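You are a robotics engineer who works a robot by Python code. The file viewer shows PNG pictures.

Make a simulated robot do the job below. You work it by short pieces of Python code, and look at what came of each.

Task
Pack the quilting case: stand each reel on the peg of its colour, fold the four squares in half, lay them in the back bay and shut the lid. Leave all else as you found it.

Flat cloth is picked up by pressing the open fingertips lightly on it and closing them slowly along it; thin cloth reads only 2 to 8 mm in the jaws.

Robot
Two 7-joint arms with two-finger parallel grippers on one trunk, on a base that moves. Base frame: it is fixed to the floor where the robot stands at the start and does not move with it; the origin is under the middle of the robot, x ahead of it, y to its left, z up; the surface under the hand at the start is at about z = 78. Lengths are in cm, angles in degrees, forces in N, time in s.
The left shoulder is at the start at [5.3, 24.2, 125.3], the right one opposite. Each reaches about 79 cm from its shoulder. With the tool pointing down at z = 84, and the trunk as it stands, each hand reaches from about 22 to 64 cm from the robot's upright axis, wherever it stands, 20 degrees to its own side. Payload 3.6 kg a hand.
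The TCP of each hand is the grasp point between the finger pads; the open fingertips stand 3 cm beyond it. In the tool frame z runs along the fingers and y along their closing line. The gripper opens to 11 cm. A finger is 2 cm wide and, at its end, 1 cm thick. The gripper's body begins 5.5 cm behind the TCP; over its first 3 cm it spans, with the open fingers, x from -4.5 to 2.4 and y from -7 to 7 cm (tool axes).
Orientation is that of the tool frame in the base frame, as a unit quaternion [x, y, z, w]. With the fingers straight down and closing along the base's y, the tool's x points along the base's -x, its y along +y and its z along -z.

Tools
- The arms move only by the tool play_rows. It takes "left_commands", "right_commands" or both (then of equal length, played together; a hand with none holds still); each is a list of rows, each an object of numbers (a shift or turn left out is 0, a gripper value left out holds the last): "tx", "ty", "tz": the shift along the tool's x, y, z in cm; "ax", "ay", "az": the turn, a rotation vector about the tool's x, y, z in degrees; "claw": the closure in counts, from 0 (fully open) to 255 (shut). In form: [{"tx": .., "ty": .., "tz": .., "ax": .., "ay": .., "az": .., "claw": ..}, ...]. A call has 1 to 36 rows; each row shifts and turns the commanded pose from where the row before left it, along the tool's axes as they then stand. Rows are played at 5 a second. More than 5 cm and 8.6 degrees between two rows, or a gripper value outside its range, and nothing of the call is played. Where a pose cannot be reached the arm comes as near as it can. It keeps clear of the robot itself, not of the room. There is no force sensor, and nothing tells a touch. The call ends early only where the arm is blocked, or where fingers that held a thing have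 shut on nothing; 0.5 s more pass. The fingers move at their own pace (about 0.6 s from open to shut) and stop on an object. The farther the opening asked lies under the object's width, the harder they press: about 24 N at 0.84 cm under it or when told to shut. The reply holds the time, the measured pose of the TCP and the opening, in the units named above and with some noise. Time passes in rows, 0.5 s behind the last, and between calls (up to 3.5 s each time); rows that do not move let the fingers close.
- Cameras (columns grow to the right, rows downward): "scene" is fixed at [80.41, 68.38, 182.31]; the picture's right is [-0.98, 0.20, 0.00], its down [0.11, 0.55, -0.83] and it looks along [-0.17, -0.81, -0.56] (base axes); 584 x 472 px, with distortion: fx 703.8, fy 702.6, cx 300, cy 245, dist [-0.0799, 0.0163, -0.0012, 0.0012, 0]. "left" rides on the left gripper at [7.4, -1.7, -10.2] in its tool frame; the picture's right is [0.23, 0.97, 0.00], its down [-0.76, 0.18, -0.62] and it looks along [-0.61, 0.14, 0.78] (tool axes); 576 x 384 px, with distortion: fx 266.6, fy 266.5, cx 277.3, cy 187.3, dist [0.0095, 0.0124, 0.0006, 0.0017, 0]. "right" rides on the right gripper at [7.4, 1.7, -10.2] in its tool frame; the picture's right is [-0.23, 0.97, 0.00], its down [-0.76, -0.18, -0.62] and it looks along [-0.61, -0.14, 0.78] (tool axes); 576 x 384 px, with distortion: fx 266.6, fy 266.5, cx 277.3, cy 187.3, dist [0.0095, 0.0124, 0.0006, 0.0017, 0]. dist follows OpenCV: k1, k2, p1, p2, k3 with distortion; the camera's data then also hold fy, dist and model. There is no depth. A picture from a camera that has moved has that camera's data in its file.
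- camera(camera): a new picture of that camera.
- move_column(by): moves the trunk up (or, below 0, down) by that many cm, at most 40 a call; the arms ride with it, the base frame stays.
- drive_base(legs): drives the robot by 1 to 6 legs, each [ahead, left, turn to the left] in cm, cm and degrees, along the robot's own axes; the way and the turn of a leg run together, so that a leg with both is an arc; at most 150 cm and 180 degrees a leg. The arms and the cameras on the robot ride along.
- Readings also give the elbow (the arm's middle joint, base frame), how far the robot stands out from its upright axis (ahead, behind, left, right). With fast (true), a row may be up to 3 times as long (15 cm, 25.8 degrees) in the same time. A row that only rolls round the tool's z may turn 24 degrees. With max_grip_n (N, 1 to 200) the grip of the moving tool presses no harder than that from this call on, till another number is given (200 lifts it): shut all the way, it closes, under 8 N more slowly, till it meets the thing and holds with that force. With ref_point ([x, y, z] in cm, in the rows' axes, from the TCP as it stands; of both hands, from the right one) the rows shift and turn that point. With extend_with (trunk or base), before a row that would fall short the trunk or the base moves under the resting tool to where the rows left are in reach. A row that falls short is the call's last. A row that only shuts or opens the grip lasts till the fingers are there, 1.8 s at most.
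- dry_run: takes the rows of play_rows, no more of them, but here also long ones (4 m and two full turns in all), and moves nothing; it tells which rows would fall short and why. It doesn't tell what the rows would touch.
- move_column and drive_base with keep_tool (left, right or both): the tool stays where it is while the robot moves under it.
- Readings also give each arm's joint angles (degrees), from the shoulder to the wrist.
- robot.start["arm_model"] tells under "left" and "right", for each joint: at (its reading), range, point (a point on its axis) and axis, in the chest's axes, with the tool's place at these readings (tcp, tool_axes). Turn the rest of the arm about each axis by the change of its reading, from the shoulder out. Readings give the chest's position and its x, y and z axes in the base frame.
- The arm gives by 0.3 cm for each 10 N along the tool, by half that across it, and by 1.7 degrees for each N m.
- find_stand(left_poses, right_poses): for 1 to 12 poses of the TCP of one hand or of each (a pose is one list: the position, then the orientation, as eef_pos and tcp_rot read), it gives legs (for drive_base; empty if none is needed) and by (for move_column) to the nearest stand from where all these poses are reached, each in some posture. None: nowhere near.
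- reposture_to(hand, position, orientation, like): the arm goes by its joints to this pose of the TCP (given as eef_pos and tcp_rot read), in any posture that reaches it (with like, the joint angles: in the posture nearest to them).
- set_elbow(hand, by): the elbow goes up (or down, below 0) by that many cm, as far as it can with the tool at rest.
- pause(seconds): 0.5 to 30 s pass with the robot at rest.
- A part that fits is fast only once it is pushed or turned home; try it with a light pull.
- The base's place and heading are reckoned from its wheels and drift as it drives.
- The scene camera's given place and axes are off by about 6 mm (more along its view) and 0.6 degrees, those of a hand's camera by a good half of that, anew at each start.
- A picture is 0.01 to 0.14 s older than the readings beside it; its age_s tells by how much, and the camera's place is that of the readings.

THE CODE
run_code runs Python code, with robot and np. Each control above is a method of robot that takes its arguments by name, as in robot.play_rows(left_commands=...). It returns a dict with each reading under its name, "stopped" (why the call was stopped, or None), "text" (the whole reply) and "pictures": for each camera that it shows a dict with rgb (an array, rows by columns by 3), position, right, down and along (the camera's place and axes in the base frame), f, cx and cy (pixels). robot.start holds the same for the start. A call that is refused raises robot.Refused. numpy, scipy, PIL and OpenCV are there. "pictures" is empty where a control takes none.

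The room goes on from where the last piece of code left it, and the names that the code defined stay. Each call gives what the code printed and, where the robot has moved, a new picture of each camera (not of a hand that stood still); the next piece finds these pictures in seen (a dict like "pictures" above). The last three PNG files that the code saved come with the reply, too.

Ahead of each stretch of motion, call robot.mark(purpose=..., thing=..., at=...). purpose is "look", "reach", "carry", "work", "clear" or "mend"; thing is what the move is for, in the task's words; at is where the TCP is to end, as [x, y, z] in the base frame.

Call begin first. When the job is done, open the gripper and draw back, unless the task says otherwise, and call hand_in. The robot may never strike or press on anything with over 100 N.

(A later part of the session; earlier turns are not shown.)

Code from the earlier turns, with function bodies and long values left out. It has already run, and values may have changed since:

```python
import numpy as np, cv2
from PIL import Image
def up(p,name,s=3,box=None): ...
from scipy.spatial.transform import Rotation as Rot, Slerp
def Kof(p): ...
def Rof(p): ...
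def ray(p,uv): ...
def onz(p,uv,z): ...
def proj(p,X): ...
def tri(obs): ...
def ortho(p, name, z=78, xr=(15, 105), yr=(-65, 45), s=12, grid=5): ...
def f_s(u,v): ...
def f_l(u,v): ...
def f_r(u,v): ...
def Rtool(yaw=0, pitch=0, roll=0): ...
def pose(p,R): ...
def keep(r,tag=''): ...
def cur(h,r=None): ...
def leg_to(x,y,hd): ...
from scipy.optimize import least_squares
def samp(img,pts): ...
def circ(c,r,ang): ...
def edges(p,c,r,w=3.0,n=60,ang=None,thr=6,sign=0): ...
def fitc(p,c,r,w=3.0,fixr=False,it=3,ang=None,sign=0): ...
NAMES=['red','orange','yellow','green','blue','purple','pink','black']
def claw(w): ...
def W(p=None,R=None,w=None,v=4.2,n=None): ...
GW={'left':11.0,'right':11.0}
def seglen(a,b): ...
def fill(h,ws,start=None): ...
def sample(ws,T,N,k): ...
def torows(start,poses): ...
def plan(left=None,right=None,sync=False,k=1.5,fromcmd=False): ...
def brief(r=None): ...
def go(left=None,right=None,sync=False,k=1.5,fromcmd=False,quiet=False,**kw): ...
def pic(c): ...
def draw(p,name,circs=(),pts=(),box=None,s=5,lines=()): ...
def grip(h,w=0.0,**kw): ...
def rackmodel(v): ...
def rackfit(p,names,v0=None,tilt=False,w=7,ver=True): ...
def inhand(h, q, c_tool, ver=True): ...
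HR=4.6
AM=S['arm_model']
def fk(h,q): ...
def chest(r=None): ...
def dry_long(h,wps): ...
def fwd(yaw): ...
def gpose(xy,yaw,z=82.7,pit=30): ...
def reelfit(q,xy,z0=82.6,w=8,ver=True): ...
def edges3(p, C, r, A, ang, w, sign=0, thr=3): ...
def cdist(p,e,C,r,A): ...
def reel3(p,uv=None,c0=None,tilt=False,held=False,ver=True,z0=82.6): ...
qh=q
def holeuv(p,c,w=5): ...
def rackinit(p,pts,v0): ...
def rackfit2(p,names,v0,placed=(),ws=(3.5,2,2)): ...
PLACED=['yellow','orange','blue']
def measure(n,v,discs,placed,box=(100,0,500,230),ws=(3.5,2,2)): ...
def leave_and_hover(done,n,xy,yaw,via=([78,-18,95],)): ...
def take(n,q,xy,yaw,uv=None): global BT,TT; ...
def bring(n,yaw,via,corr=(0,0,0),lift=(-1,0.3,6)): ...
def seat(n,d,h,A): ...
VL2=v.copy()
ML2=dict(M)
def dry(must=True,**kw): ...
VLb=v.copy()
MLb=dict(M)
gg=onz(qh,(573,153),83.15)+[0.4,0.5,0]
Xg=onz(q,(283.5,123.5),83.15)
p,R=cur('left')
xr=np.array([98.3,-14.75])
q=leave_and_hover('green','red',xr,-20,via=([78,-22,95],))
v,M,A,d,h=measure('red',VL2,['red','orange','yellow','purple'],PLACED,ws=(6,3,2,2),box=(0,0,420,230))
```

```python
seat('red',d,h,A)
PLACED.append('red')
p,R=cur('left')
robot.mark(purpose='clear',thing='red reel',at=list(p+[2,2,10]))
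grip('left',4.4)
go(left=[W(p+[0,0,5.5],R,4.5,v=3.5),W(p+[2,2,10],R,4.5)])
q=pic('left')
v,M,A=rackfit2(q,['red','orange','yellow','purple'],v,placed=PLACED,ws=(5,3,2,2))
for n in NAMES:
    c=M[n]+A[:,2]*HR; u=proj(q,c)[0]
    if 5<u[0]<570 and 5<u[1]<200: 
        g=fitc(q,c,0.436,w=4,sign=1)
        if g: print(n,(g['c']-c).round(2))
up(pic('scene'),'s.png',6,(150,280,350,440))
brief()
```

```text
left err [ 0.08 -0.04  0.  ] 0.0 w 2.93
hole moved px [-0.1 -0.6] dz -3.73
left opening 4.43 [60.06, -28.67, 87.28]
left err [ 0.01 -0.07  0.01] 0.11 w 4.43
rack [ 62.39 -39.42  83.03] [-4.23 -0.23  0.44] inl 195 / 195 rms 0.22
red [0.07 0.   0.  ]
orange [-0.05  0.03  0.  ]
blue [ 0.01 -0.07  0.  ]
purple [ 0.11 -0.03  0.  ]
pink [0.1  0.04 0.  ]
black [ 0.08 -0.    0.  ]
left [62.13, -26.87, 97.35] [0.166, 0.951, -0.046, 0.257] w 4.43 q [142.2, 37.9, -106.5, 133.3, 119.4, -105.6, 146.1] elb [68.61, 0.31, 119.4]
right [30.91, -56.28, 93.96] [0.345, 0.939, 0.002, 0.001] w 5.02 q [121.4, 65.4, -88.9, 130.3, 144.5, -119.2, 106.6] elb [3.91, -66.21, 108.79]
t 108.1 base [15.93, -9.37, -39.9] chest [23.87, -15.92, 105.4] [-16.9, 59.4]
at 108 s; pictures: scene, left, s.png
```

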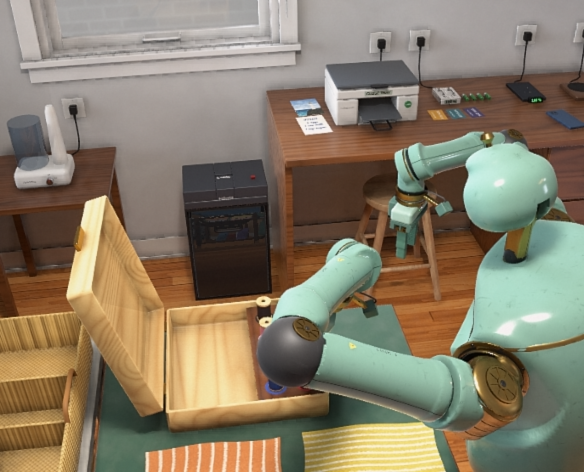

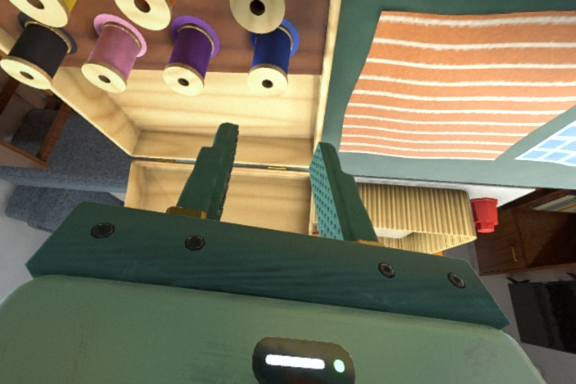

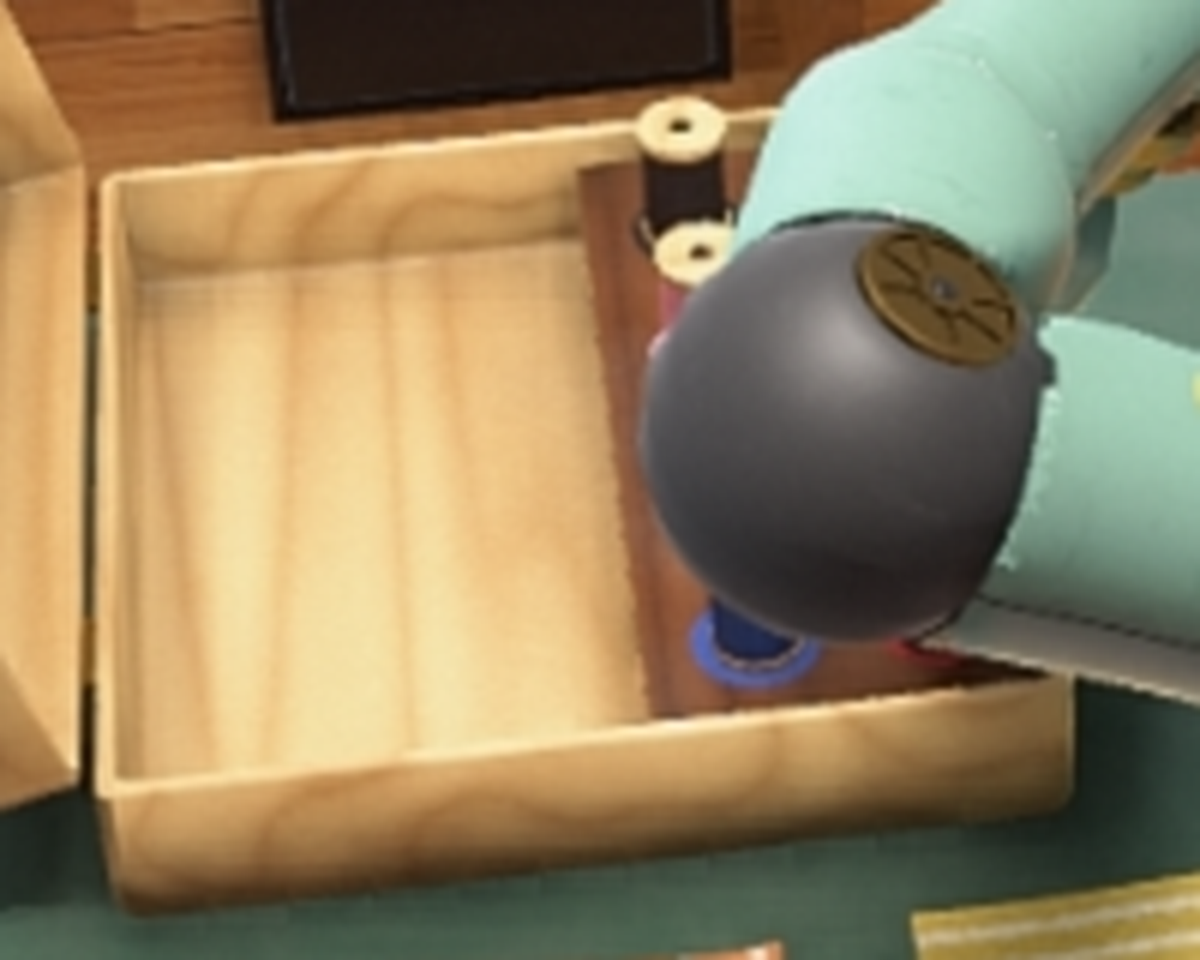

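```python
def chest_at(x,y,hd,z):
    f=(125.5-z)/19.9; cx=3.4+6.75*f; pit=5.4+11.35*f
    Rz=Rot.from_euler('z',hd,degrees=True)
    return np.array([x,y,0])+Rz.apply([cx,0,z]),(Rz*Rot.from_euler('y',pit,degrees=True)).as_matrix()
def ik(h,p,R,ch,q0,wq=0.002):
    c,C=ch; pc=C.T@(np.array(p)-c); Rc=C.T@R.as_matrix(); rg=np.array(AM[h]['range']); mid=rg.mean(1); half=(rg[:,1]-rg[:,0])/2
    def res(q):
        P,Q,_,_=fk(h,q); m=np.maximum(0,np.abs(q-mid)-(half-20))
        return np.r_[P-pc,np.degrees(Rot.from_matrix(Q@Rc.T).as_rotvec())*0.5,wq*(q-q0),0.004*m]
    s=least_squares(res,np.clip(q0,rg[:,0]+1,rg[:,1]-1),bounds=(rg[:,0],rg[:,1]),xtol=1e-4,max_nfev=60)
    q=s.x; P,Q,pts,_=fk(h,q)
    return q,np.linalg.norm(s.fun[:6]),(half-np.abs(q-mid)),C@pts[3]+c
def Rcl(h,yaw=-3.7,roll=0,tilt=0):
    # closing line along the table's depth; camera outward; roll>0: wrist outward; tilt>0: fingers point ahead
    s=-1 if h=='left' else 1
    return Rot.from_euler('z',yaw,degrees=True)*Rot.from_euler('y',-tilt,degrees=True)*Rtool(s*90,roll)
def pair(c,z,yaw=-3.7,half=9.0,roll=0,tilt=0):
    e=fwd(yaw+90); c=np.r_[c[:2],z]
    return {'left':(c+half*e,Rcl('left',yaw,roll,tilt)),'right':(c-half*e,Rcl('right',yaw,roll,tilt))}
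def test(stand,z,seq):
    ch=chest_at(*stand,z); print('stand',stand,z)
    q={'left':np.array([110,50,-95,100,110,-90,20.]),'right':np.array([110,50,-95,100,110,-90,20.])}
    for nm,pr in seq:
        for h in pr:
            q[h],e,m,el=ik(h,*pr[h],ch,q[h]); print('  ',nm,h[0],'err %.2f'%e,q[h].round(0),'margin',m.min().round(0),'j',m.argmin()+1,'elb',el.round(0))
for z in(105.5,112):
    test((15.9,-9,-3.7),z,[('yel',pair((52,-7),81.2)),('yel up',pair((60,-7),101)),('or',pair((81,-9),81.2)),('or up',pair((79,-9),101,tilt=10))])
    test((14.2,-35,-3.7),z,[('over',pair((79,-39.5),101,tilt=10)),('start',pair((82.5,-39.8),93,tilt=15)),('end',pair((71.5,-39),83.5))])
```

```text
stand (15.9, -9, -3.7) 105.5
   yel l err 0.00 [ 110.   39. -105.  139.  111.  -95.   39.] margin 5.0 j 4 elb [ 57.  30. 106.]
   yel r err 0.00 [ 111.   20. -104.  129.  113.  -93.   47.] margin 15.0 j 4 elb [ 56. -44. 107.]
   yel up l err 0.00 [ 136.   38.  -95.  116.  153. -112.   24.] margin 11.0 j 5 elb [ 54.  30. 118.]
   yel up r err 0.00 [ 133.   21.  -91.  107.  152. -111.   32.] margin 12.0 j 5 elb [ 53. -44. 118.]
   or l err 0.00 [ 107.   18. -100.   63.  124.  -98.  -16.] margin 40.0 j 5 elb [ 60.  19. 104.]
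   or r err 0.00 [105.   5. -98.  52. 125. -99. -13.] margin 28.0 j 2 elb [ 58. -35. 104.]
   or up l err 0.00 [ 129.   23.  -98.   75.  137. -109.   -4.] margin 27.0 j 5 elb [ 58.  22. 116.]
   or up r err 0.00 [ 128.   10.  -97.   66.  137. -110.    1.] margin 27.0 j 5 elb [ 55. -39. 116.]
stand (14.2, -35, -3.7) 105.5
   over l err 0.00 [ 123.   14.  -90.   64.  133. -116.   -1.] margin 31.0 j 5 elb [ 58.  -9. 114.]
   over r err 0.00 [ 123.   15.  -90.   65.  133. -116.   -2.] margin 31.0 j 5 elb [ 54. -67. 114.]
   start l err 0.00 [ 114.   14.  -91.   63.  116. -102.   -8.] margin 37.0 j 2 elb [ 59.  -9. 109.]
   start r err 0.00 [ 114.   15.  -91.   64.  116. -102.   -9.] margin 38.0 j 2 elb [ 55. -67. 109.]
   end l err 0.00 [ 109.   22.  -97.   86.  123. -101.    5.] margin 41.0 j 5 elb [ 58.  -5. 106.]
   end r err 0.00 [ 109.   23.  -97.   86.  123. -101.    4.] margin 41.0 j 5 elb [ 54. -71. 106.]
stand (15.9, -9, -3.7) 112
   yel l err 0.00 [  96.   38. -108.  131.   99.  -92.   33.] margin 13.0 j 4 elb [ 54.  30. 107.]
   yel r err 0.00 [  97.   20. -107.  122.  102.  -92.   41.] margin 22.0 j 4 elb [ 54. -44. 107.]
   yel up l err 0.00 [ 122.   38.  -96.  117.  140. -108.   22.] margin 24.0 j 5 elb [ 53.  30. 120.]
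   yel up r err 0.00 [ 120.   21.  -93.  107.  140. -107.   29.] margin 24.0 j 5 elb [ 52. -44. 120.]
   or l err 0.00 [  95.   11. -100.   47.  119.  -91.  -26.] margin 34.0 j 2 elb [ 58.  16. 107.]
   or r err 0.01 [  94.   -5. -100.   30.  121.  -93.  -27.] margin 18.0 j 2 elb [ 55. -30. 106.]
   or up l err 0.00 [ 118.   22.  -99.   73.  128. -101.   -8.] margin 36.0 j 5 elb [ 57.  22. 119.]
   or up r err 0.00 [ 117.    9.  -99.   64.  129. -101.   -5.] margin 32.0 j 2 elb [ 54. -38. 119.]
stand (14.2, -35, -3.7) 112
   over l err 0.00 [ 112.   13.  -90.   61.  124. -108.   -7.] margin 36.0 j 2 elb [ 56.  -9. 116.]
   over r err 0.00 [ 112.   14.  -90.   62.  124. -108.   -7.] margin 37.0 j 2 elb [ 53. -66. 116.]
   start l err 0.00 [104.  10. -92.  55. 109. -93. -16.] margin 33.0 j 2 elb [ 57. -11. 112.]
   start r err 0.00 [104.  12. -92.  56. 109. -93. -16.] margin 35.0 j 2 elb [ 53. -65. 112.]
   end l err 0.00 [ 98.  18. -99.  76. 116. -94.  -3.] margin 41.0 j 2 elb [ 56.  -6. 108.]
   end r err 0.00 [ 98.  19. -99.  77. 116. -94.  -4.] margin 42.0 j 2 elb [ 52. -69. 108.]
at 108 s; pictures: none, as the robot has not moved
```

```python
CL={'yellow':np.array([(40.6,6.8),(65.6,4.1),(63.4,-20.5),(38.3,-17.8)]),
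    'orange':np.array([(69.1,4.5),(94.2,2.9),(92.7,-22.0),(67.8,-20.1)]),
    'pink':np.array([(41.7,33.8),(66.7,32.6),(65.7,7.9),(40.6,9.2)]),
    'blue':np.array([(71.4,32.9),(96.3,30.3),(93.7,5.3),(68.7,8.4)])}
def cinfo(c):
    m=c.mean(0); d=(c[1]+c[2]-c[0]-c[3])/2; e=(c[0]+c[1]-c[2]-c[3])/2
    return m,(np.degrees(np.arctan2(d[1],d[0]))+np.degrees(np.arctan2(e[1],e[0]))-90)/2,np.linalg.norm(d),np.linalg.norm(e)
for k,c in CL.items(): print(k,cinfo(c))
robot.mark(purpose='reach',thing='yellow square',at=[52,-7,92])
lg=leg_to(13.3,-7,-3.7);print(lg)
r=keep(robot.drive_base(legs=[lg])); brief()
m,yaw,_,_=cinfo(CL['yellow']); pr=pair(m+[-0.2,0],91,yaw)
kw={h:[W(*pr[h],5.0)] for h in pr}
pl=dry(must=False,**kw)
```

```text
yellow (array([51.975, -6.85 ]), np.float64(-5.688885394126167), np.float64(25.195088807146526), np.float64(24.702682040620612))
orange (array([80.95 , -8.675]), np.float64(-3.62084813139095), np.float64(25.061175152015526), np.float64(24.789564336631656))
pink (array([53.675, 20.875]), np.float64(-2.6479089125874893), np.float64(25.081168234354635), np.float64(24.672352948188795))
blue (array([82.525, 19.225]), np.float64(-6.313989989271356), np.float64(25.112248007695364), np.float64(24.891464400472707))
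[-3.38, 1.24, 36.2]
left [60.8, 6.77, 97.38] [-0.143, 0.955, 0.039, 0.258] w 4.43 q [142.3, 37.7, -106.6, 133.3, 119.6, -105.6, 146.2] elb [49.69, 32.29, 119.49]
right [53.5, -35.43, 93.97] [0.03, 1.0, 0.003, 0.0] w 5.02 q [121.5, 65.4, -88.9, 130.3, 144.5, -119.2, 106.6] elb [37.8, -59.49, 108.77]
t 110.3 base [13.4, -6.54, -3.3] chest [23.66, -7.36, 105.41] [-16.7, 59.6]
17 rows: every row is in reach
at 110 s; pictures: scene, right, left
```

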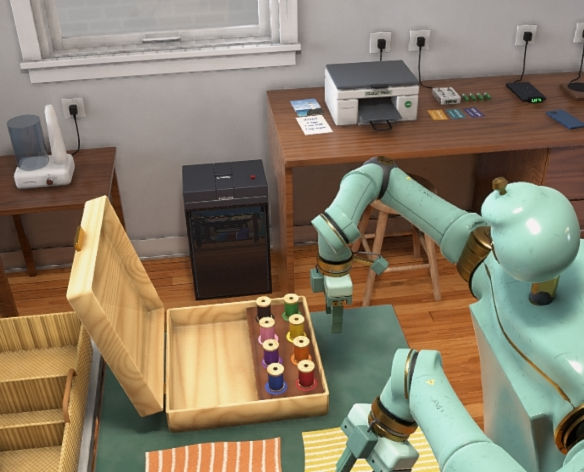

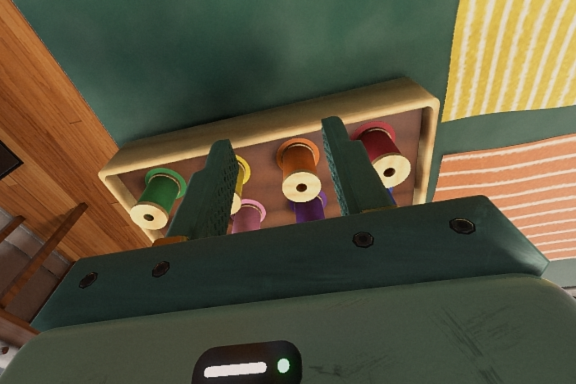

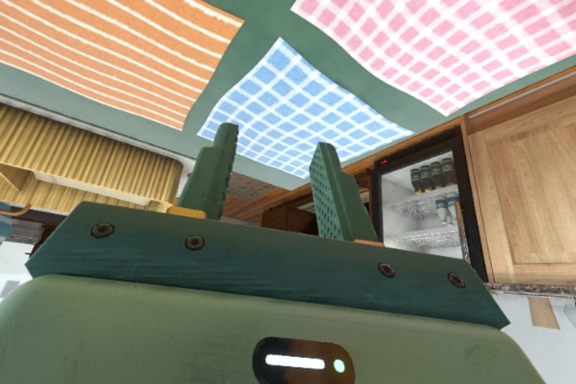

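```python
Rk=seen['right']
go(**kw); brief()
HL,HRt=pic('left'),pic('right')
a=ortho(HL,None,78.3,(34,72),(-26,12),s=20,grid=2); b=ortho(HRt,None,78.2,(34,72),(-26,12),s=20,grid=2)
Image.fromarray(np.hstack([a,b])).save('o.png')
```

```text
left err [ 0.03  0.   -0.04] 0.23 w 5.02
right err [-0.02  0.03  0.03] 0.39 w 5.02
left [52.7, 2.11, 90.96] [0.741, 0.671, 0.0, 0.002] w 5.02 q [116.5, 35.7, -88.3, 131.7, 135.7, -109.7, 38.9] elb [54.4, 31.11, 109.39]
right [50.86, -15.78, 91.03] [-0.669, 0.743, 0.002, 0.0] w 5.02 q [106.9, 26.1, -78.7, 128.5, 139.4, -122.3, 58.0] elb [52.81, -44.3, 105.28]
t 114.7 base [13.41, -6.54, -3.3] chest [23.72, -7.34, 105.32] [-16.7, 59.6]
at 115 s; pictures: scene, right, left, o.png
```

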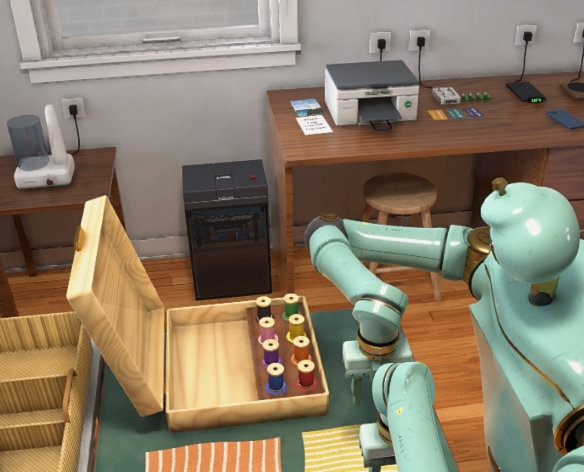

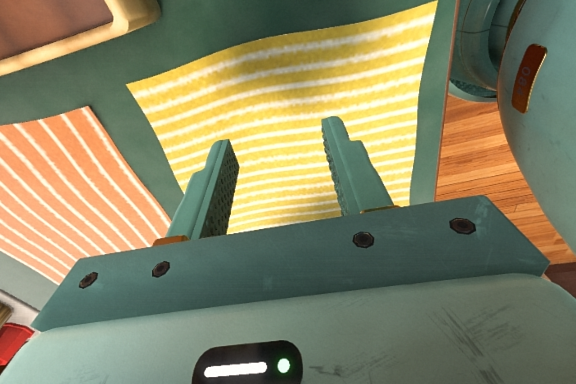

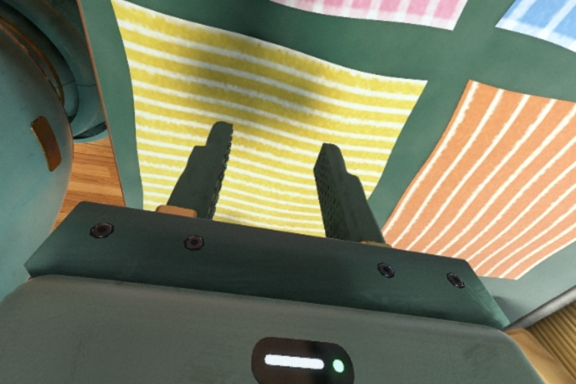

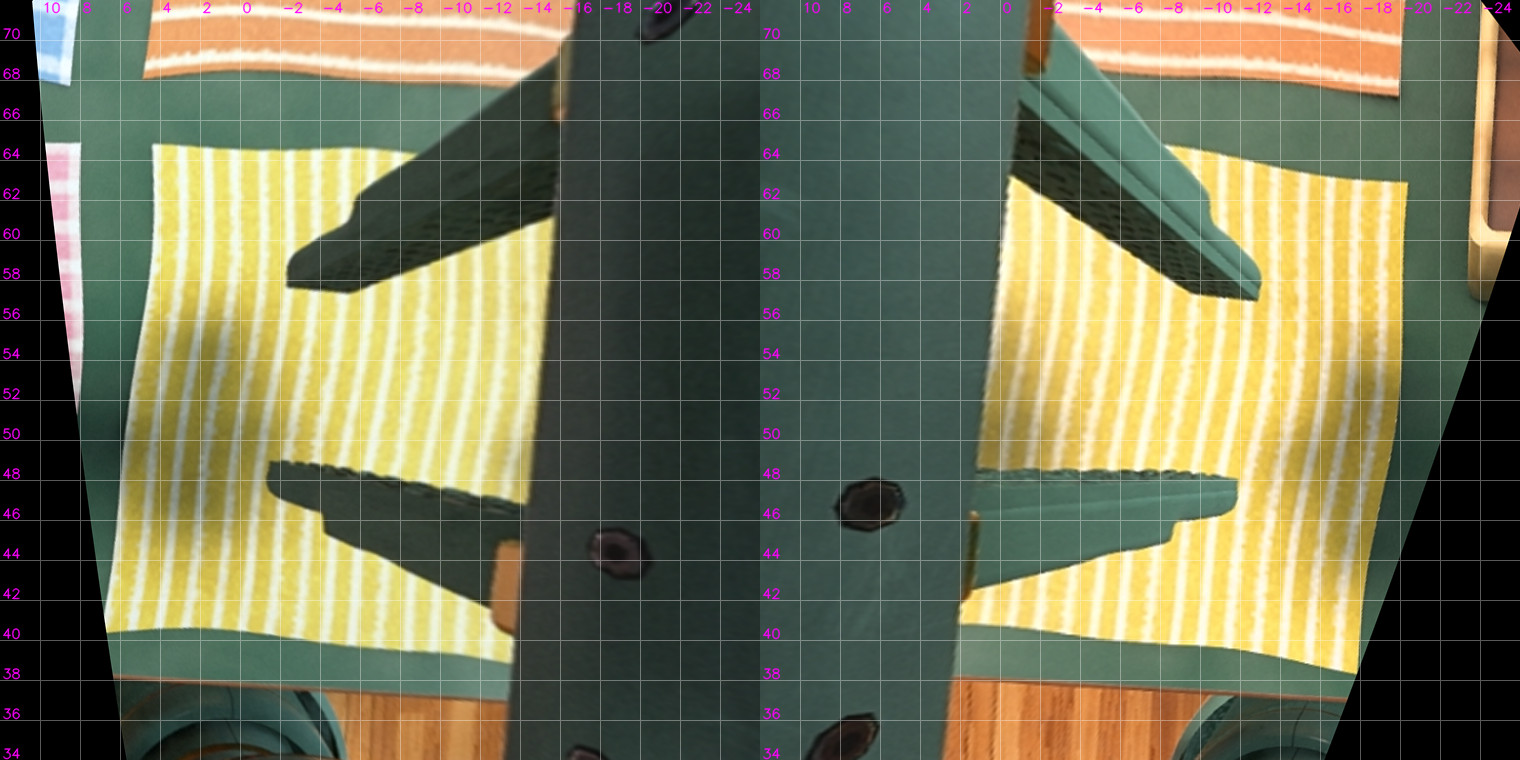

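```python
def handmask(h,wd):
    # pixels free of the gripper
    m=np.ones((384,576),np.uint8)
    if h=='left':
        cv2.fillPoly(m,[np.array([(0,200),(70,190),(480,235),(576,260),(576,384),(0,384)]),np.array([(140,215),(195,115),(245,115),(225,225)]),np.array([(305,138),(350,138),(405,250),(315,245)])],0)
    else:
        cv2.fillPoly(m,[np.array([(0,260),(70,245),(490,185),(576,215),(576,384),(0,384)]),np.array([(140,250),(205,132),(248,132),(238,240)]),np.array([(312,110),(350,110),(410,210),(335,220)])],0)
    return m
def sweep(h,a,b,c,zs=np.arange(77.3,79.3,0.05),rad=(9,5)):
    xs=np.arange(-rad[0],rad[0],0.1); ys=np.arange(-rad[1],rad[1],0.1); X,Y=np.meshgrid(c[0]+xs,c[1]+ys,indexing='ij'); mk=handmask(h,5); out=[]
    def warp(p,z):
        uv=proj(p,np.c_[X.ravel(),Y.ravel(),np.full(X.size,z)]).astype(np.float32); u=uv[:,0].reshape(X.shape); v=uv[:,1].reshape(X.shape)
        im=np.log(cv2.remap(p['rgb'].astype(np.float32),u,v,cv2.INTER_LINEAR)+12); m=cv2.remap(mk,u,v,cv2.INTER_NEAREST,borderValue=0)
        im=cv2.GaussianBlur(im,(0,0),1.0)-cv2.GaussianBlur(im,(0,0),5)
        return im,cv2.erode(m,np.ones((13,13),np.uint8))>0
    for z in zs:
        A,ma=warp(a,z);B,mb=warp(b,z);m=ma&mb
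        out.append(float((A[m]*B[m]).sum()/np.sqrt((A[m]**2).sum()*(B[m]**2).sum())))
    k=int(np.argmax(out)); print(h,'z',round(zs[k],2),'ncc',round(out[k],2),'n',m.sum(),np.round(out[::4],2)); return zs[k]
G={'left':np.array([52.6,1.9]),'right':np.array([50.9,-16.1])}; RG={h:Rcl(h,-5.5) for h in G}
robot.mark(purpose='reach',thing='yellow square',at=[51.8,-7,81])
go(**{h:[W(np.r_[G[h],82.6],RG[h],5.0,v=3)] for h in G})
LL,LR=pic('left'),pic('right')
zl=sweep('left',HL,LL,G['left']); zr=sweep('right',HRt,LR,G['right'])
```

```text
left err [-0.1   0.02  0.03] 0.37 w 5.02
right err [-0.07  0.03 -0.  ] 0.26 w 5.02
left z 78.2 ncc 0.99 n 10334 [0.83 0.89 0.94 0.97 0.99 0.98 0.96 0.92 0.85 0.77]
right z 77.95 ncc 0.99 n 9666 [0.86 0.92 0.97 0.99 0.98 0.94 0.88 0.78 0.66 0.53]
at 116 s; pictures: scene, right, left
```

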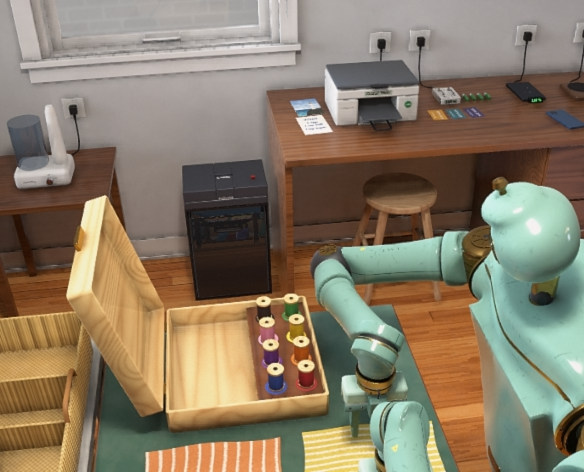

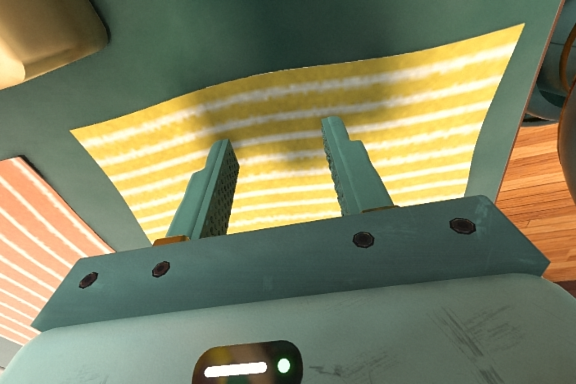

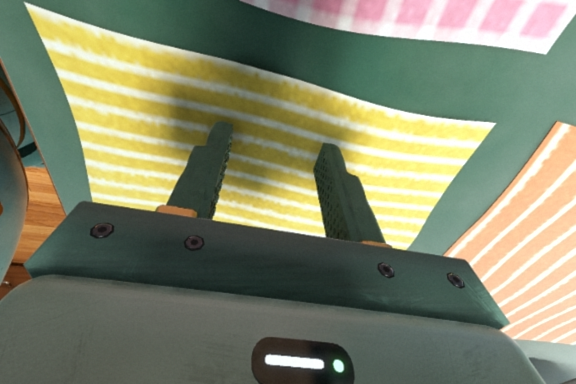

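```python
Z={'left':80.95,'right':80.7}
robot.mark(purpose='work',thing='yellow square',at=[51.8,-7,80.8])
go(**{h:[W(np.r_[G[h],Z[h]],RG[h],5.0,v=0.7)] for h in G}); brief()
a=pic('left');b=pic('right')
Image.fromarray(cv2.resize(np.hstack([a['rgb'][60:240,150:420],b['rgb'][60:240,150:420]]),None,fx=3,fy=3,interpolation=cv2.INTER_CUBIC)).save('o.png')
```

```text
left err [ 0.04 -0.03  0.41] 0.31 w 5.02
right err [ 0.   -0.02  0.3 ] 0.37 w 4.93
left [52.64, 1.87, 81.36] [0.741, 0.671, -0.001, 0.002] w 5.02 q [99.9, 35.2, -92.7, 131.5, 115.5, -107.5, 38.2] elb [54.6, 30.8, 101.41]
right [50.9, -16.12, 81.0] [-0.673, 0.74, -0.001, -0.003] w 4.93 q [88.9, 27.1, -82.9, 128.6, 119.5, -123.1, 54.5] elb [51.29, -44.69, 96.21]
t 117.9 base [13.41, -6.54, -3.3] chest [23.58, -7.32, 105.42] [-16.7, 59.6]
at 118 s; pictures: scene, right, left, o.png
```

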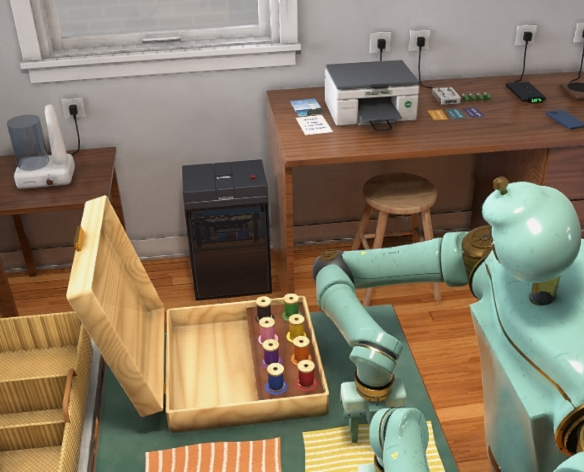

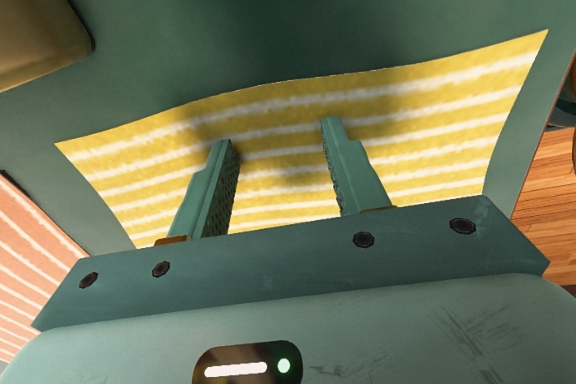

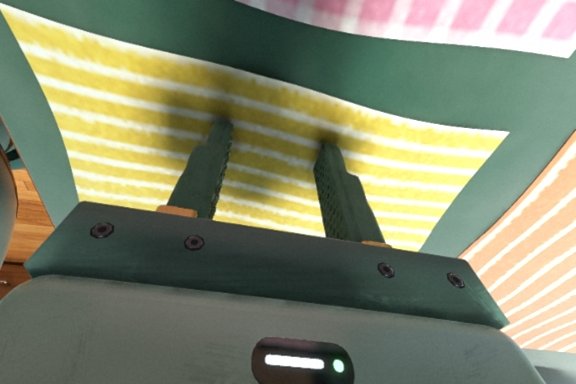

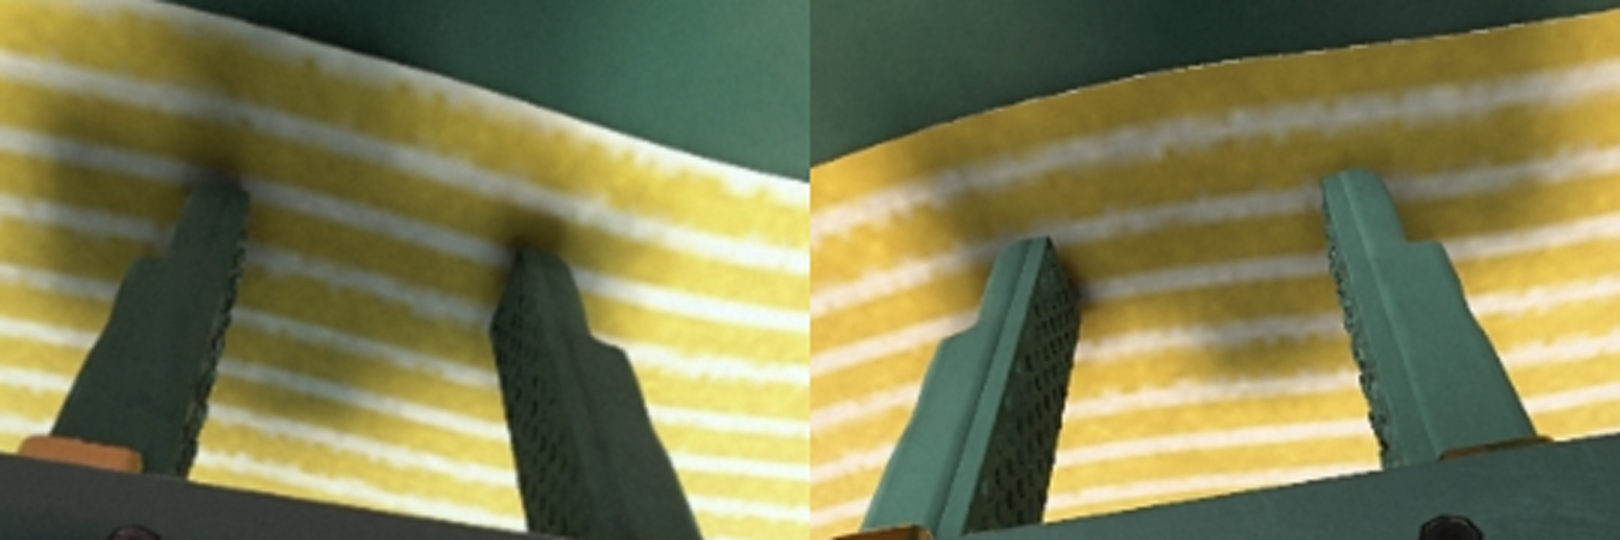

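```python
def pinch(ease,w0=5.0,n=8):
    cm={}
    for h in ease:
        rows=[dict(claw=claw(w)) for w in np.linspace(w0,1.4,n+1)[1:]]+[dict(claw=255.0)]
        rows[0]['tz']=-float(ease[h]); cm[h+'_commands']=rows; GW[h]=0.0
    r=keep(robot.play_rows(max_grip_n=200,**cm)); brief()
pinch({'left':0.15,'right':0.05})
def both(name='o.png',box=(110,0,470,240),s=2.5):
    a=pic('left');b=pic('right')
    Image.fromarray(cv2.resize(np.hstack([x['rgb'][box[1]:box[3],box[0]:box[2]] for x in(a,b)]),None,fx=s,fy=s,interpolation=cv2.INTER_CUBIC)).save(name); return a,b
both();
```

```text
left [52.7, 1.84, 81.38] [0.74, 0.672, -0.001, 0.002] w 0.58 q [100.0, 35.2, -92.7, 131.3, 115.5, -107.3, 38.3] elb [54.61, 30.8, 101.5]
right [50.94, -16.11, 81.0] [-0.674, 0.739, -0.002, -0.001] w 0.58 q [88.8, 27.2, -82.9, 128.7, 119.2, -122.9, 54.2] elb [51.21, -44.81, 96.21]
t 125.2 base [13.41, -6.54, -3.3] chest [23.59, -7.3, 105.41] [-16.7, 59.6]
at 125 s; pictures: scene, right, left, o.png
```

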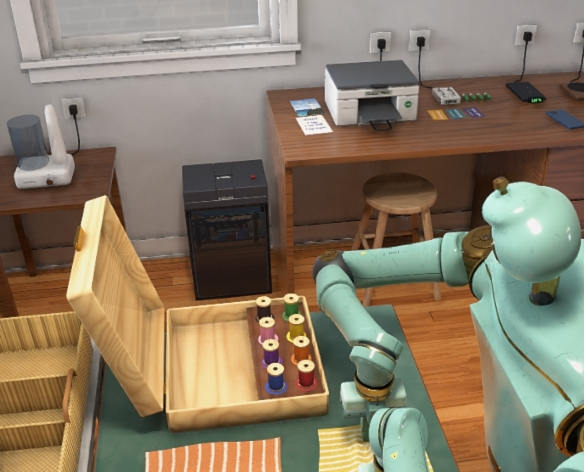

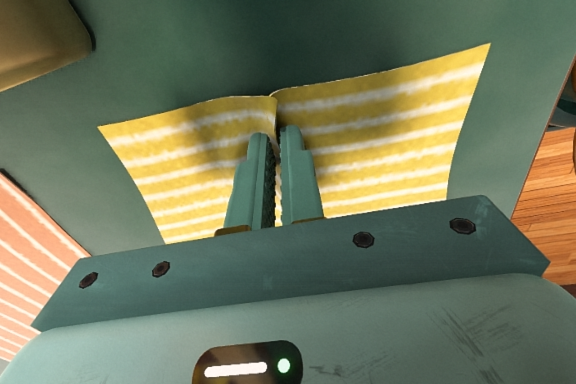

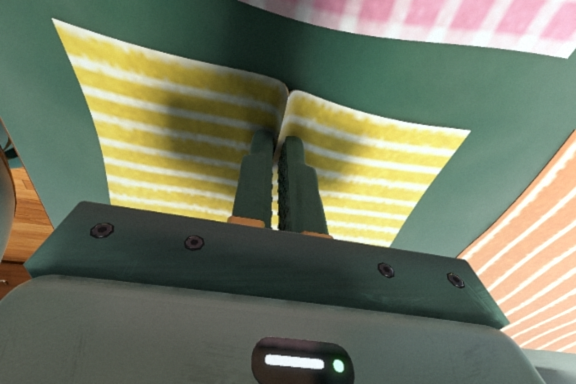

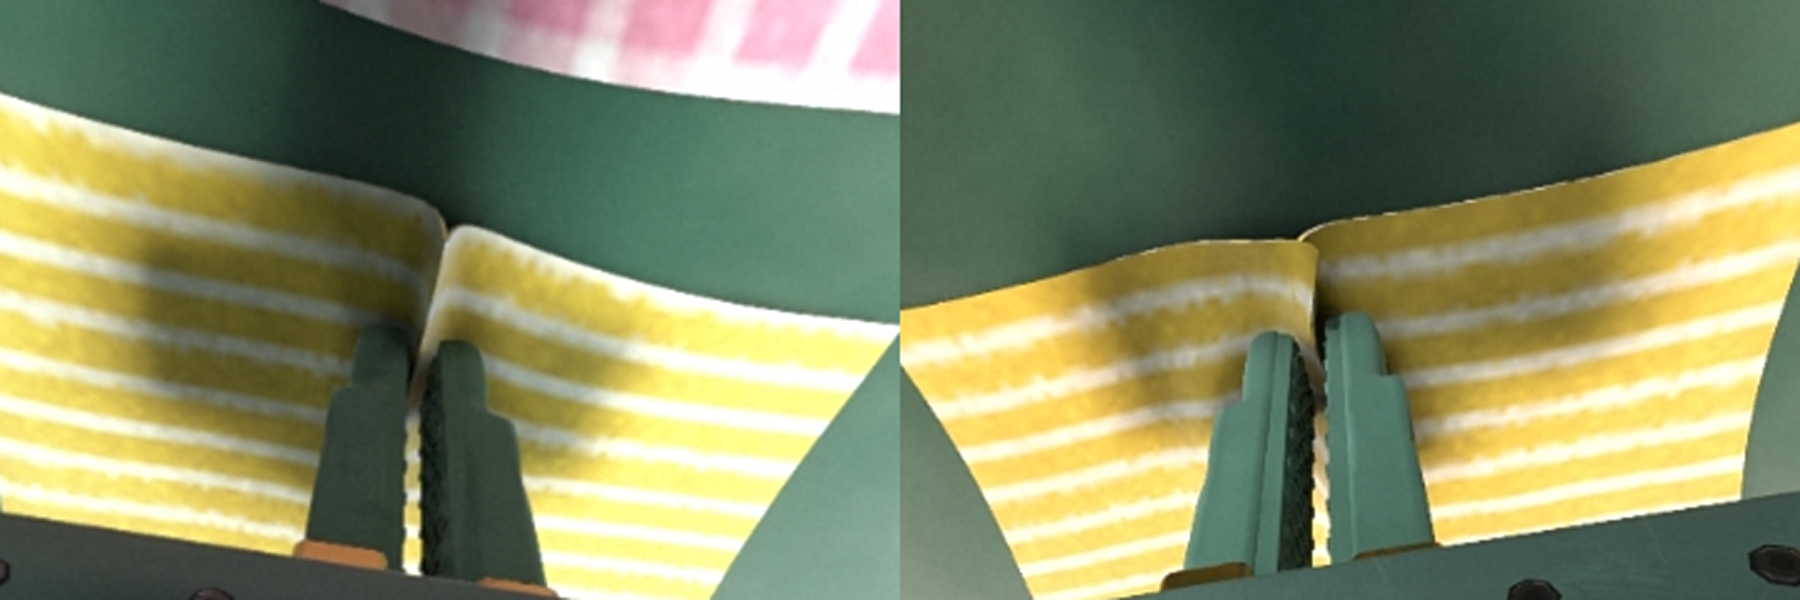

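```python
a,b=pic('left'),pic('right')
def corner_px(p,uv,w=4):
    g=cv2.cvtColor(p['rgb'],cv2.COLOR_RGB2GRAY); c=np.array([[uv]],np.float32)
    cv2.cornerSubPix(g,c,(w,w),(-1,-1),(3,30,0.01)); return c[0,0]
print('left',onz(a,(52,18),78.25).round(2),onz(a,(470,131),78.25).round(2),cur('left')[0])
print('right',onz(b,(490,43),78.0).round(2),onz(b,(98,126),78.0).round(2),cur('right')[0])
A_=ortho(a,None,78.25,(38,66),(-12,10),s=26,grid=2); B_=ortho(b,None,78.0,(38,66),(-24,-2),s=26,grid=2)
Image.fromarray(np.hstack([A_,B_])).save('o.png')
up(pic('scene'),'s.png',7,(290,380,450,472))
```

```text
left [42.54  6.61 78.25] [62.81  4.12 78.25] [52.7   1.84 81.38]
right [ 40.64 -18.08  78.  ] [ 59.8 -20.4  78. ] [ 50.94 -16.11  81.  ]
at 125 s; pictures: o.png, s.png
```

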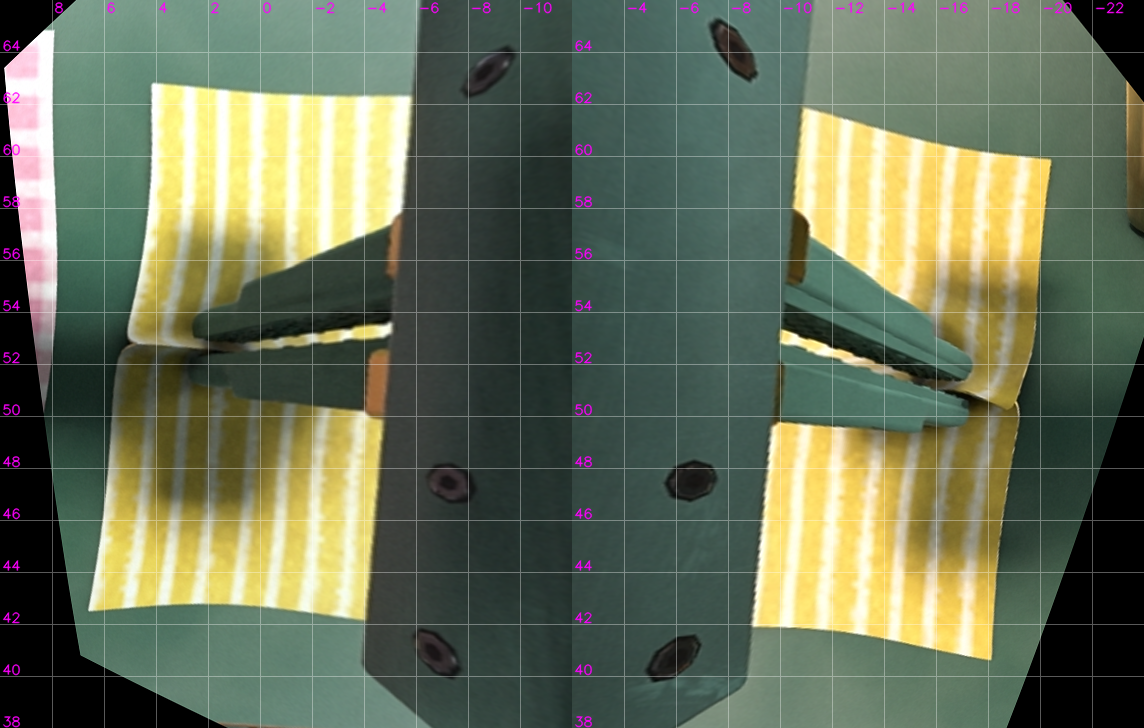

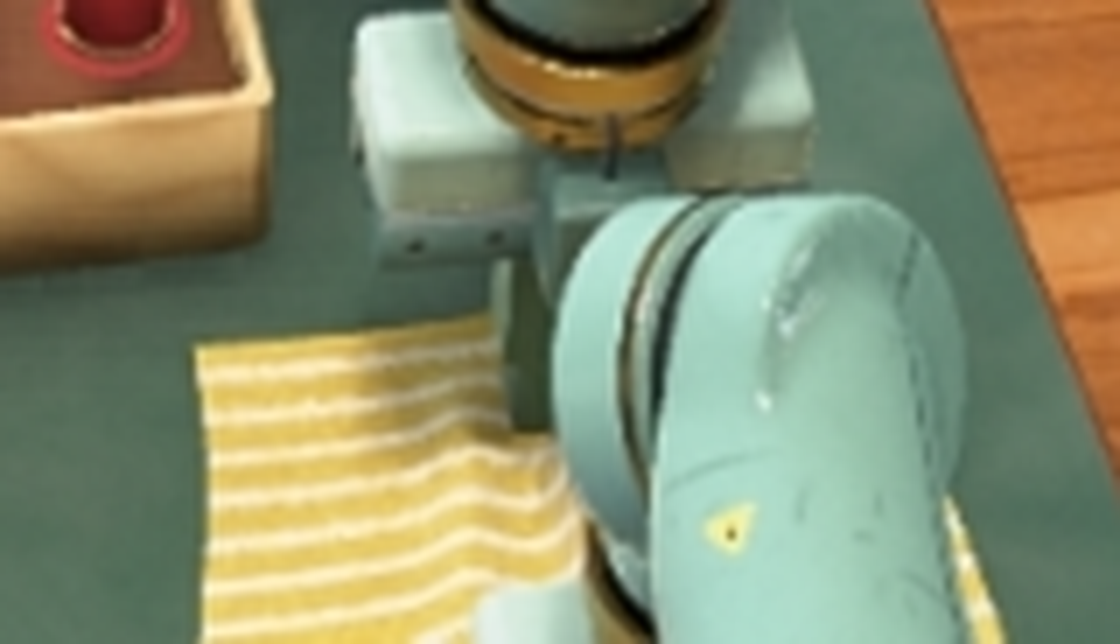

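```python
def pairway(pts,half,dz={'left':0.15,'right':-0.15}):
    # pts: (x,y,z,yaw,tilt,v[,w])
    out={'left':[],'right':[]}
    for t in pts:
        pr=pair(t[:2],t[2],t[3],half,0,t[4])
        for h in out: out[h].append(W(pr[h][0]+[0,0,dz[h]],pr[h][1],t[6] if len(t)>6 else None,v=t[5]))
    return out
def pairnow():
    a,b=cur('left')[0],cur('right')[0]; d=a-b
    return (a+b)/2,np.degrees(np.arctan2(d[1],d[0]))-90,np.linalg.norm(d[:2])/2
c,yw,hf=pairnow(); print(c,yw,hf)
kw=pairway([(c[0],c[1],85,yw,0,1.5),(c[0],c[1],93.5,yw,0,2.5),(60,-7.4,99,-4.5,0,3),(79,-8.5,100.5,-3.3,0,3)],hf)
dry(sync=True,**kw)
robot.mark(purpose='work',thing='yellow square',at=[79,-8.5,100.5])
go(sync=True,k=2,**kw); brief()
both(); up(pic('scene'),'s.png',5,(100,280,350,472))
```

```text
[51.82  -7.135 81.19 ] -5.599959252988114 9.018038866627267
18 rows: every row is in reach
left err [ 0.05 -0.02 -0.39] 0.19 w 0.2
right err [ 0.05 -0.02 -0.26] 0.55 w 0.22
left [79.57, 0.48, 100.26] [0.728, 0.686, -0.001, -0.001] w 0.2 q [119.2, 10.0, -83.1, 49.2, 142.2, -132.4, -1.1] elb [57.4, 17.59, 111.89]
right [78.53, -17.52, 100.09] [-0.684, 0.73, 0.003, 0.0] w 0.22 q [114.4, 2.4, -69.5, 43.3, 135.1, -141.4, 6.2] elb [55.1, -31.8, 110.0]
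t 129.3 base [13.4, -6.54, -3.3] chest [23.68, -7.34, 105.46] [-16.7, 59.6]
at 130 s; pictures: scene, right, left, o.png, s.png
```

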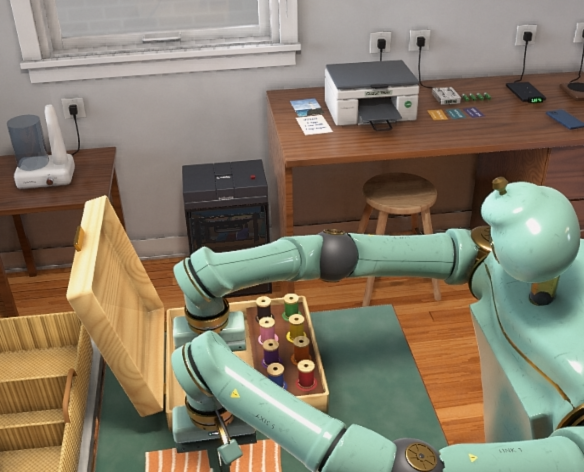

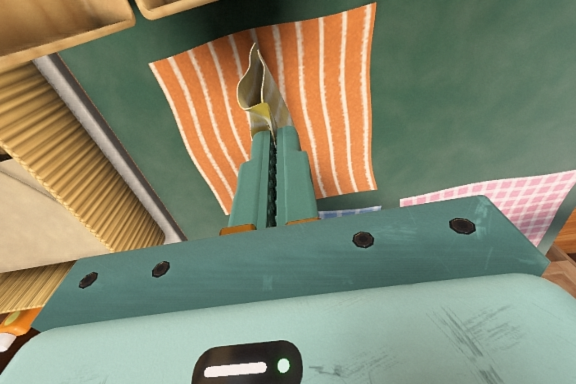

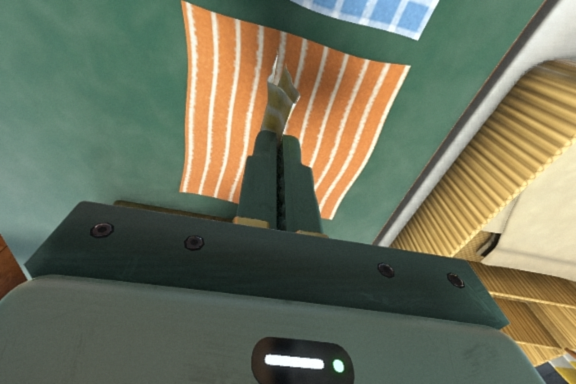

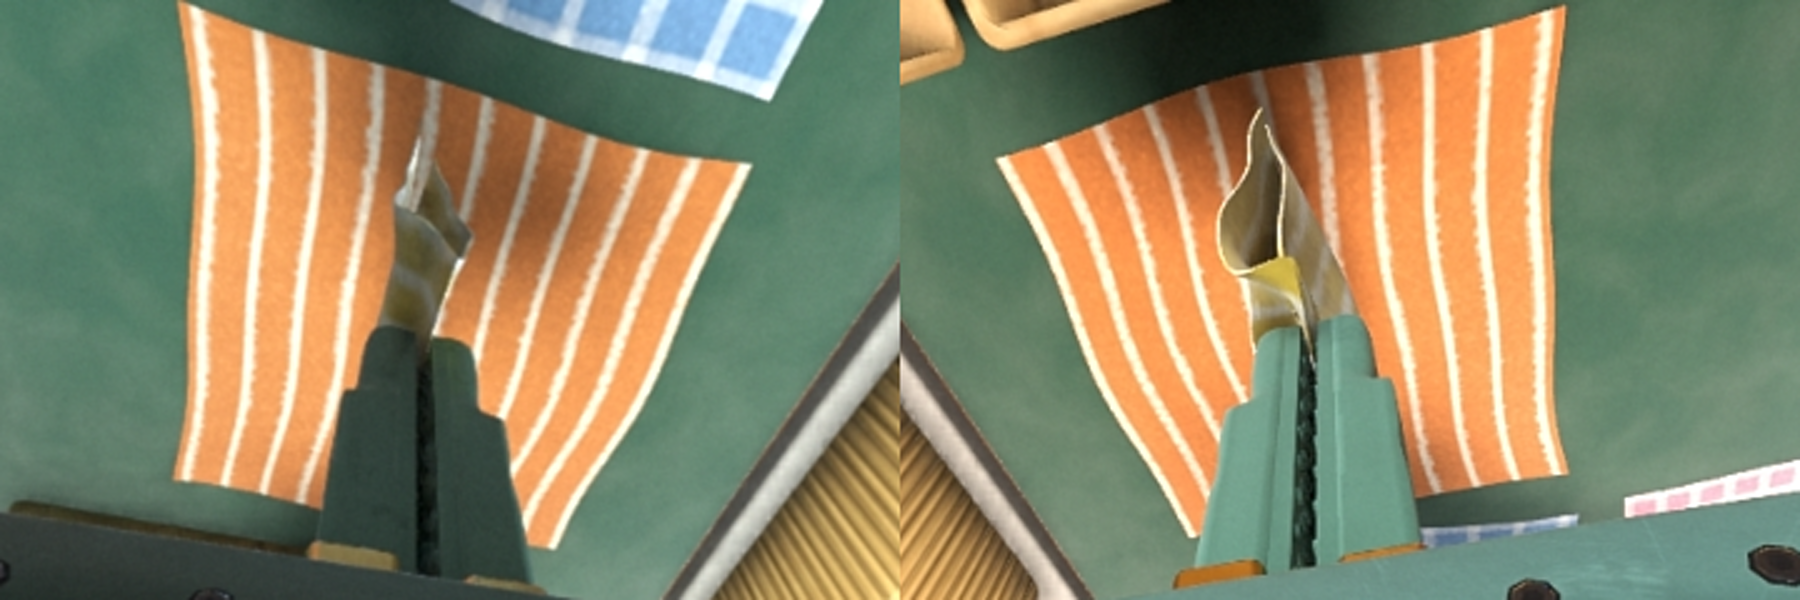

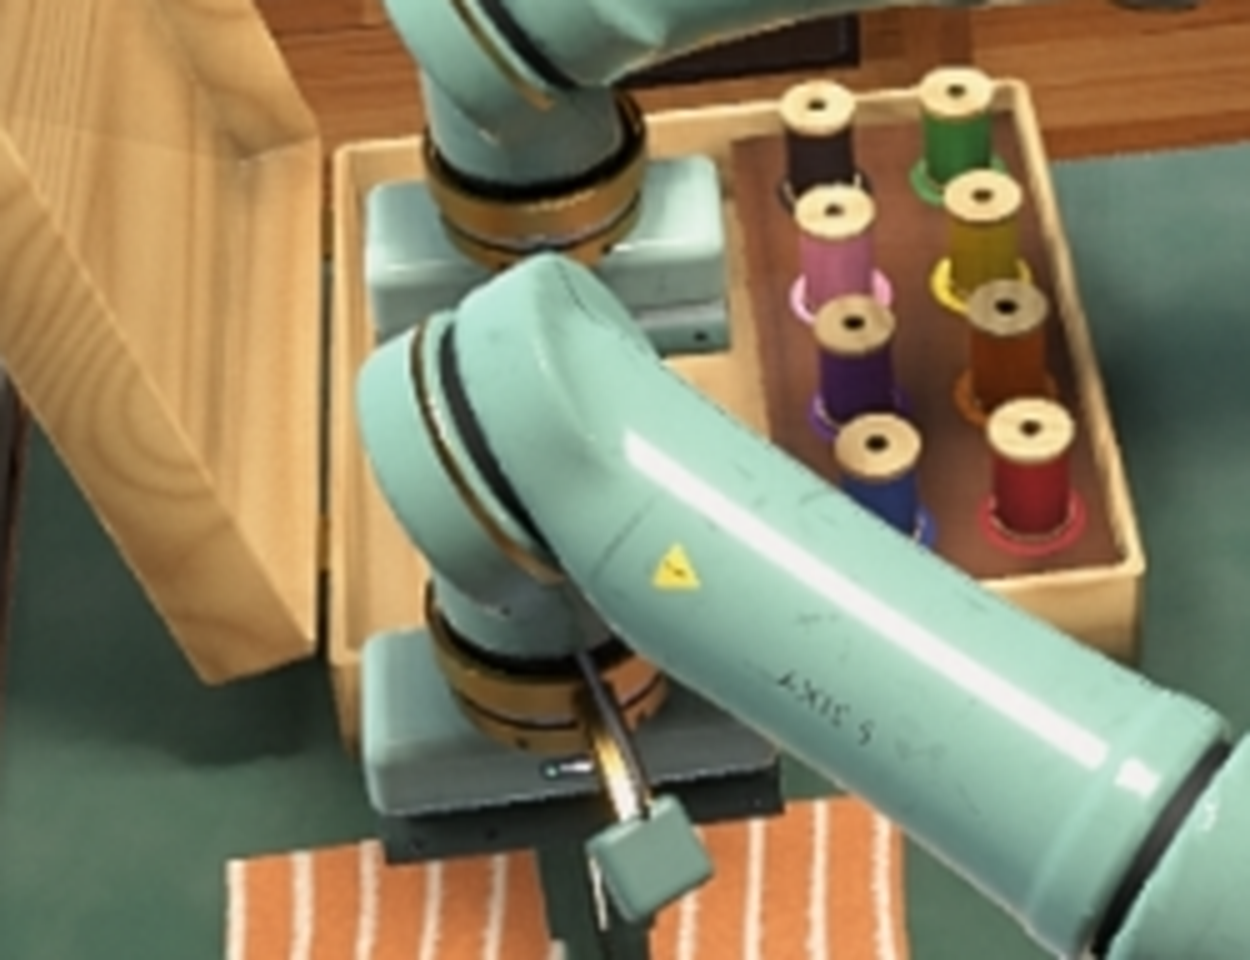

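```python
OR_L,OR_R=pic('left'),pic('right')
robot.mark(purpose='carry',thing='yellow square',at=[79,-40,100])
lg=leg_to(13.5,-38,-3.4); print(lg)
r=keep(robot.drive_base(legs=[lg])); brief(); print(pairnow())
a,b=both(box=(0,0,576,260),s=1.6); up(pic('scene'),'s.png',5,(100,250,350,450))
A_=ortho(a,None,84.4,(60,92),(-58,-20),s=20,grid=2); B_=ortho(b,None,84.2,(60,92),(-58,-20),s=20,grid=2)
Image.fromarray(np.hstack([A_,B_])).save('o2.png')
```

```text
[1.94, -31.4, -0.1]
left [79.63, -31.29, 100.24] [0.727, 0.686, -0.002, -0.001] w 0.2 q [119.2, 10.1, -83.2, 49.4, 142.1, -132.3, -1.1] elb [57.4, -14.3, 111.9]
right [78.63, -49.32, 100.01] [-0.687, 0.727, 0.003, -0.001] w 0.22 q [114.2, 2.3, -69.3, 43.3, 135.0, -141.5, 5.7] elb [55.11, -63.78, 109.9]
t 132.6 base [13.06, -38.81, -3.2] chest [23.77, -39.15, 105.44] [-16.8, 59.5]
(array([ 79.13 , -40.305, 100.125]), np.float64(-3.1745500517296676), np.float64(9.028855132296675))
at 133 s; pictures: scene, right, left, o.png, s.png, o2.png
```

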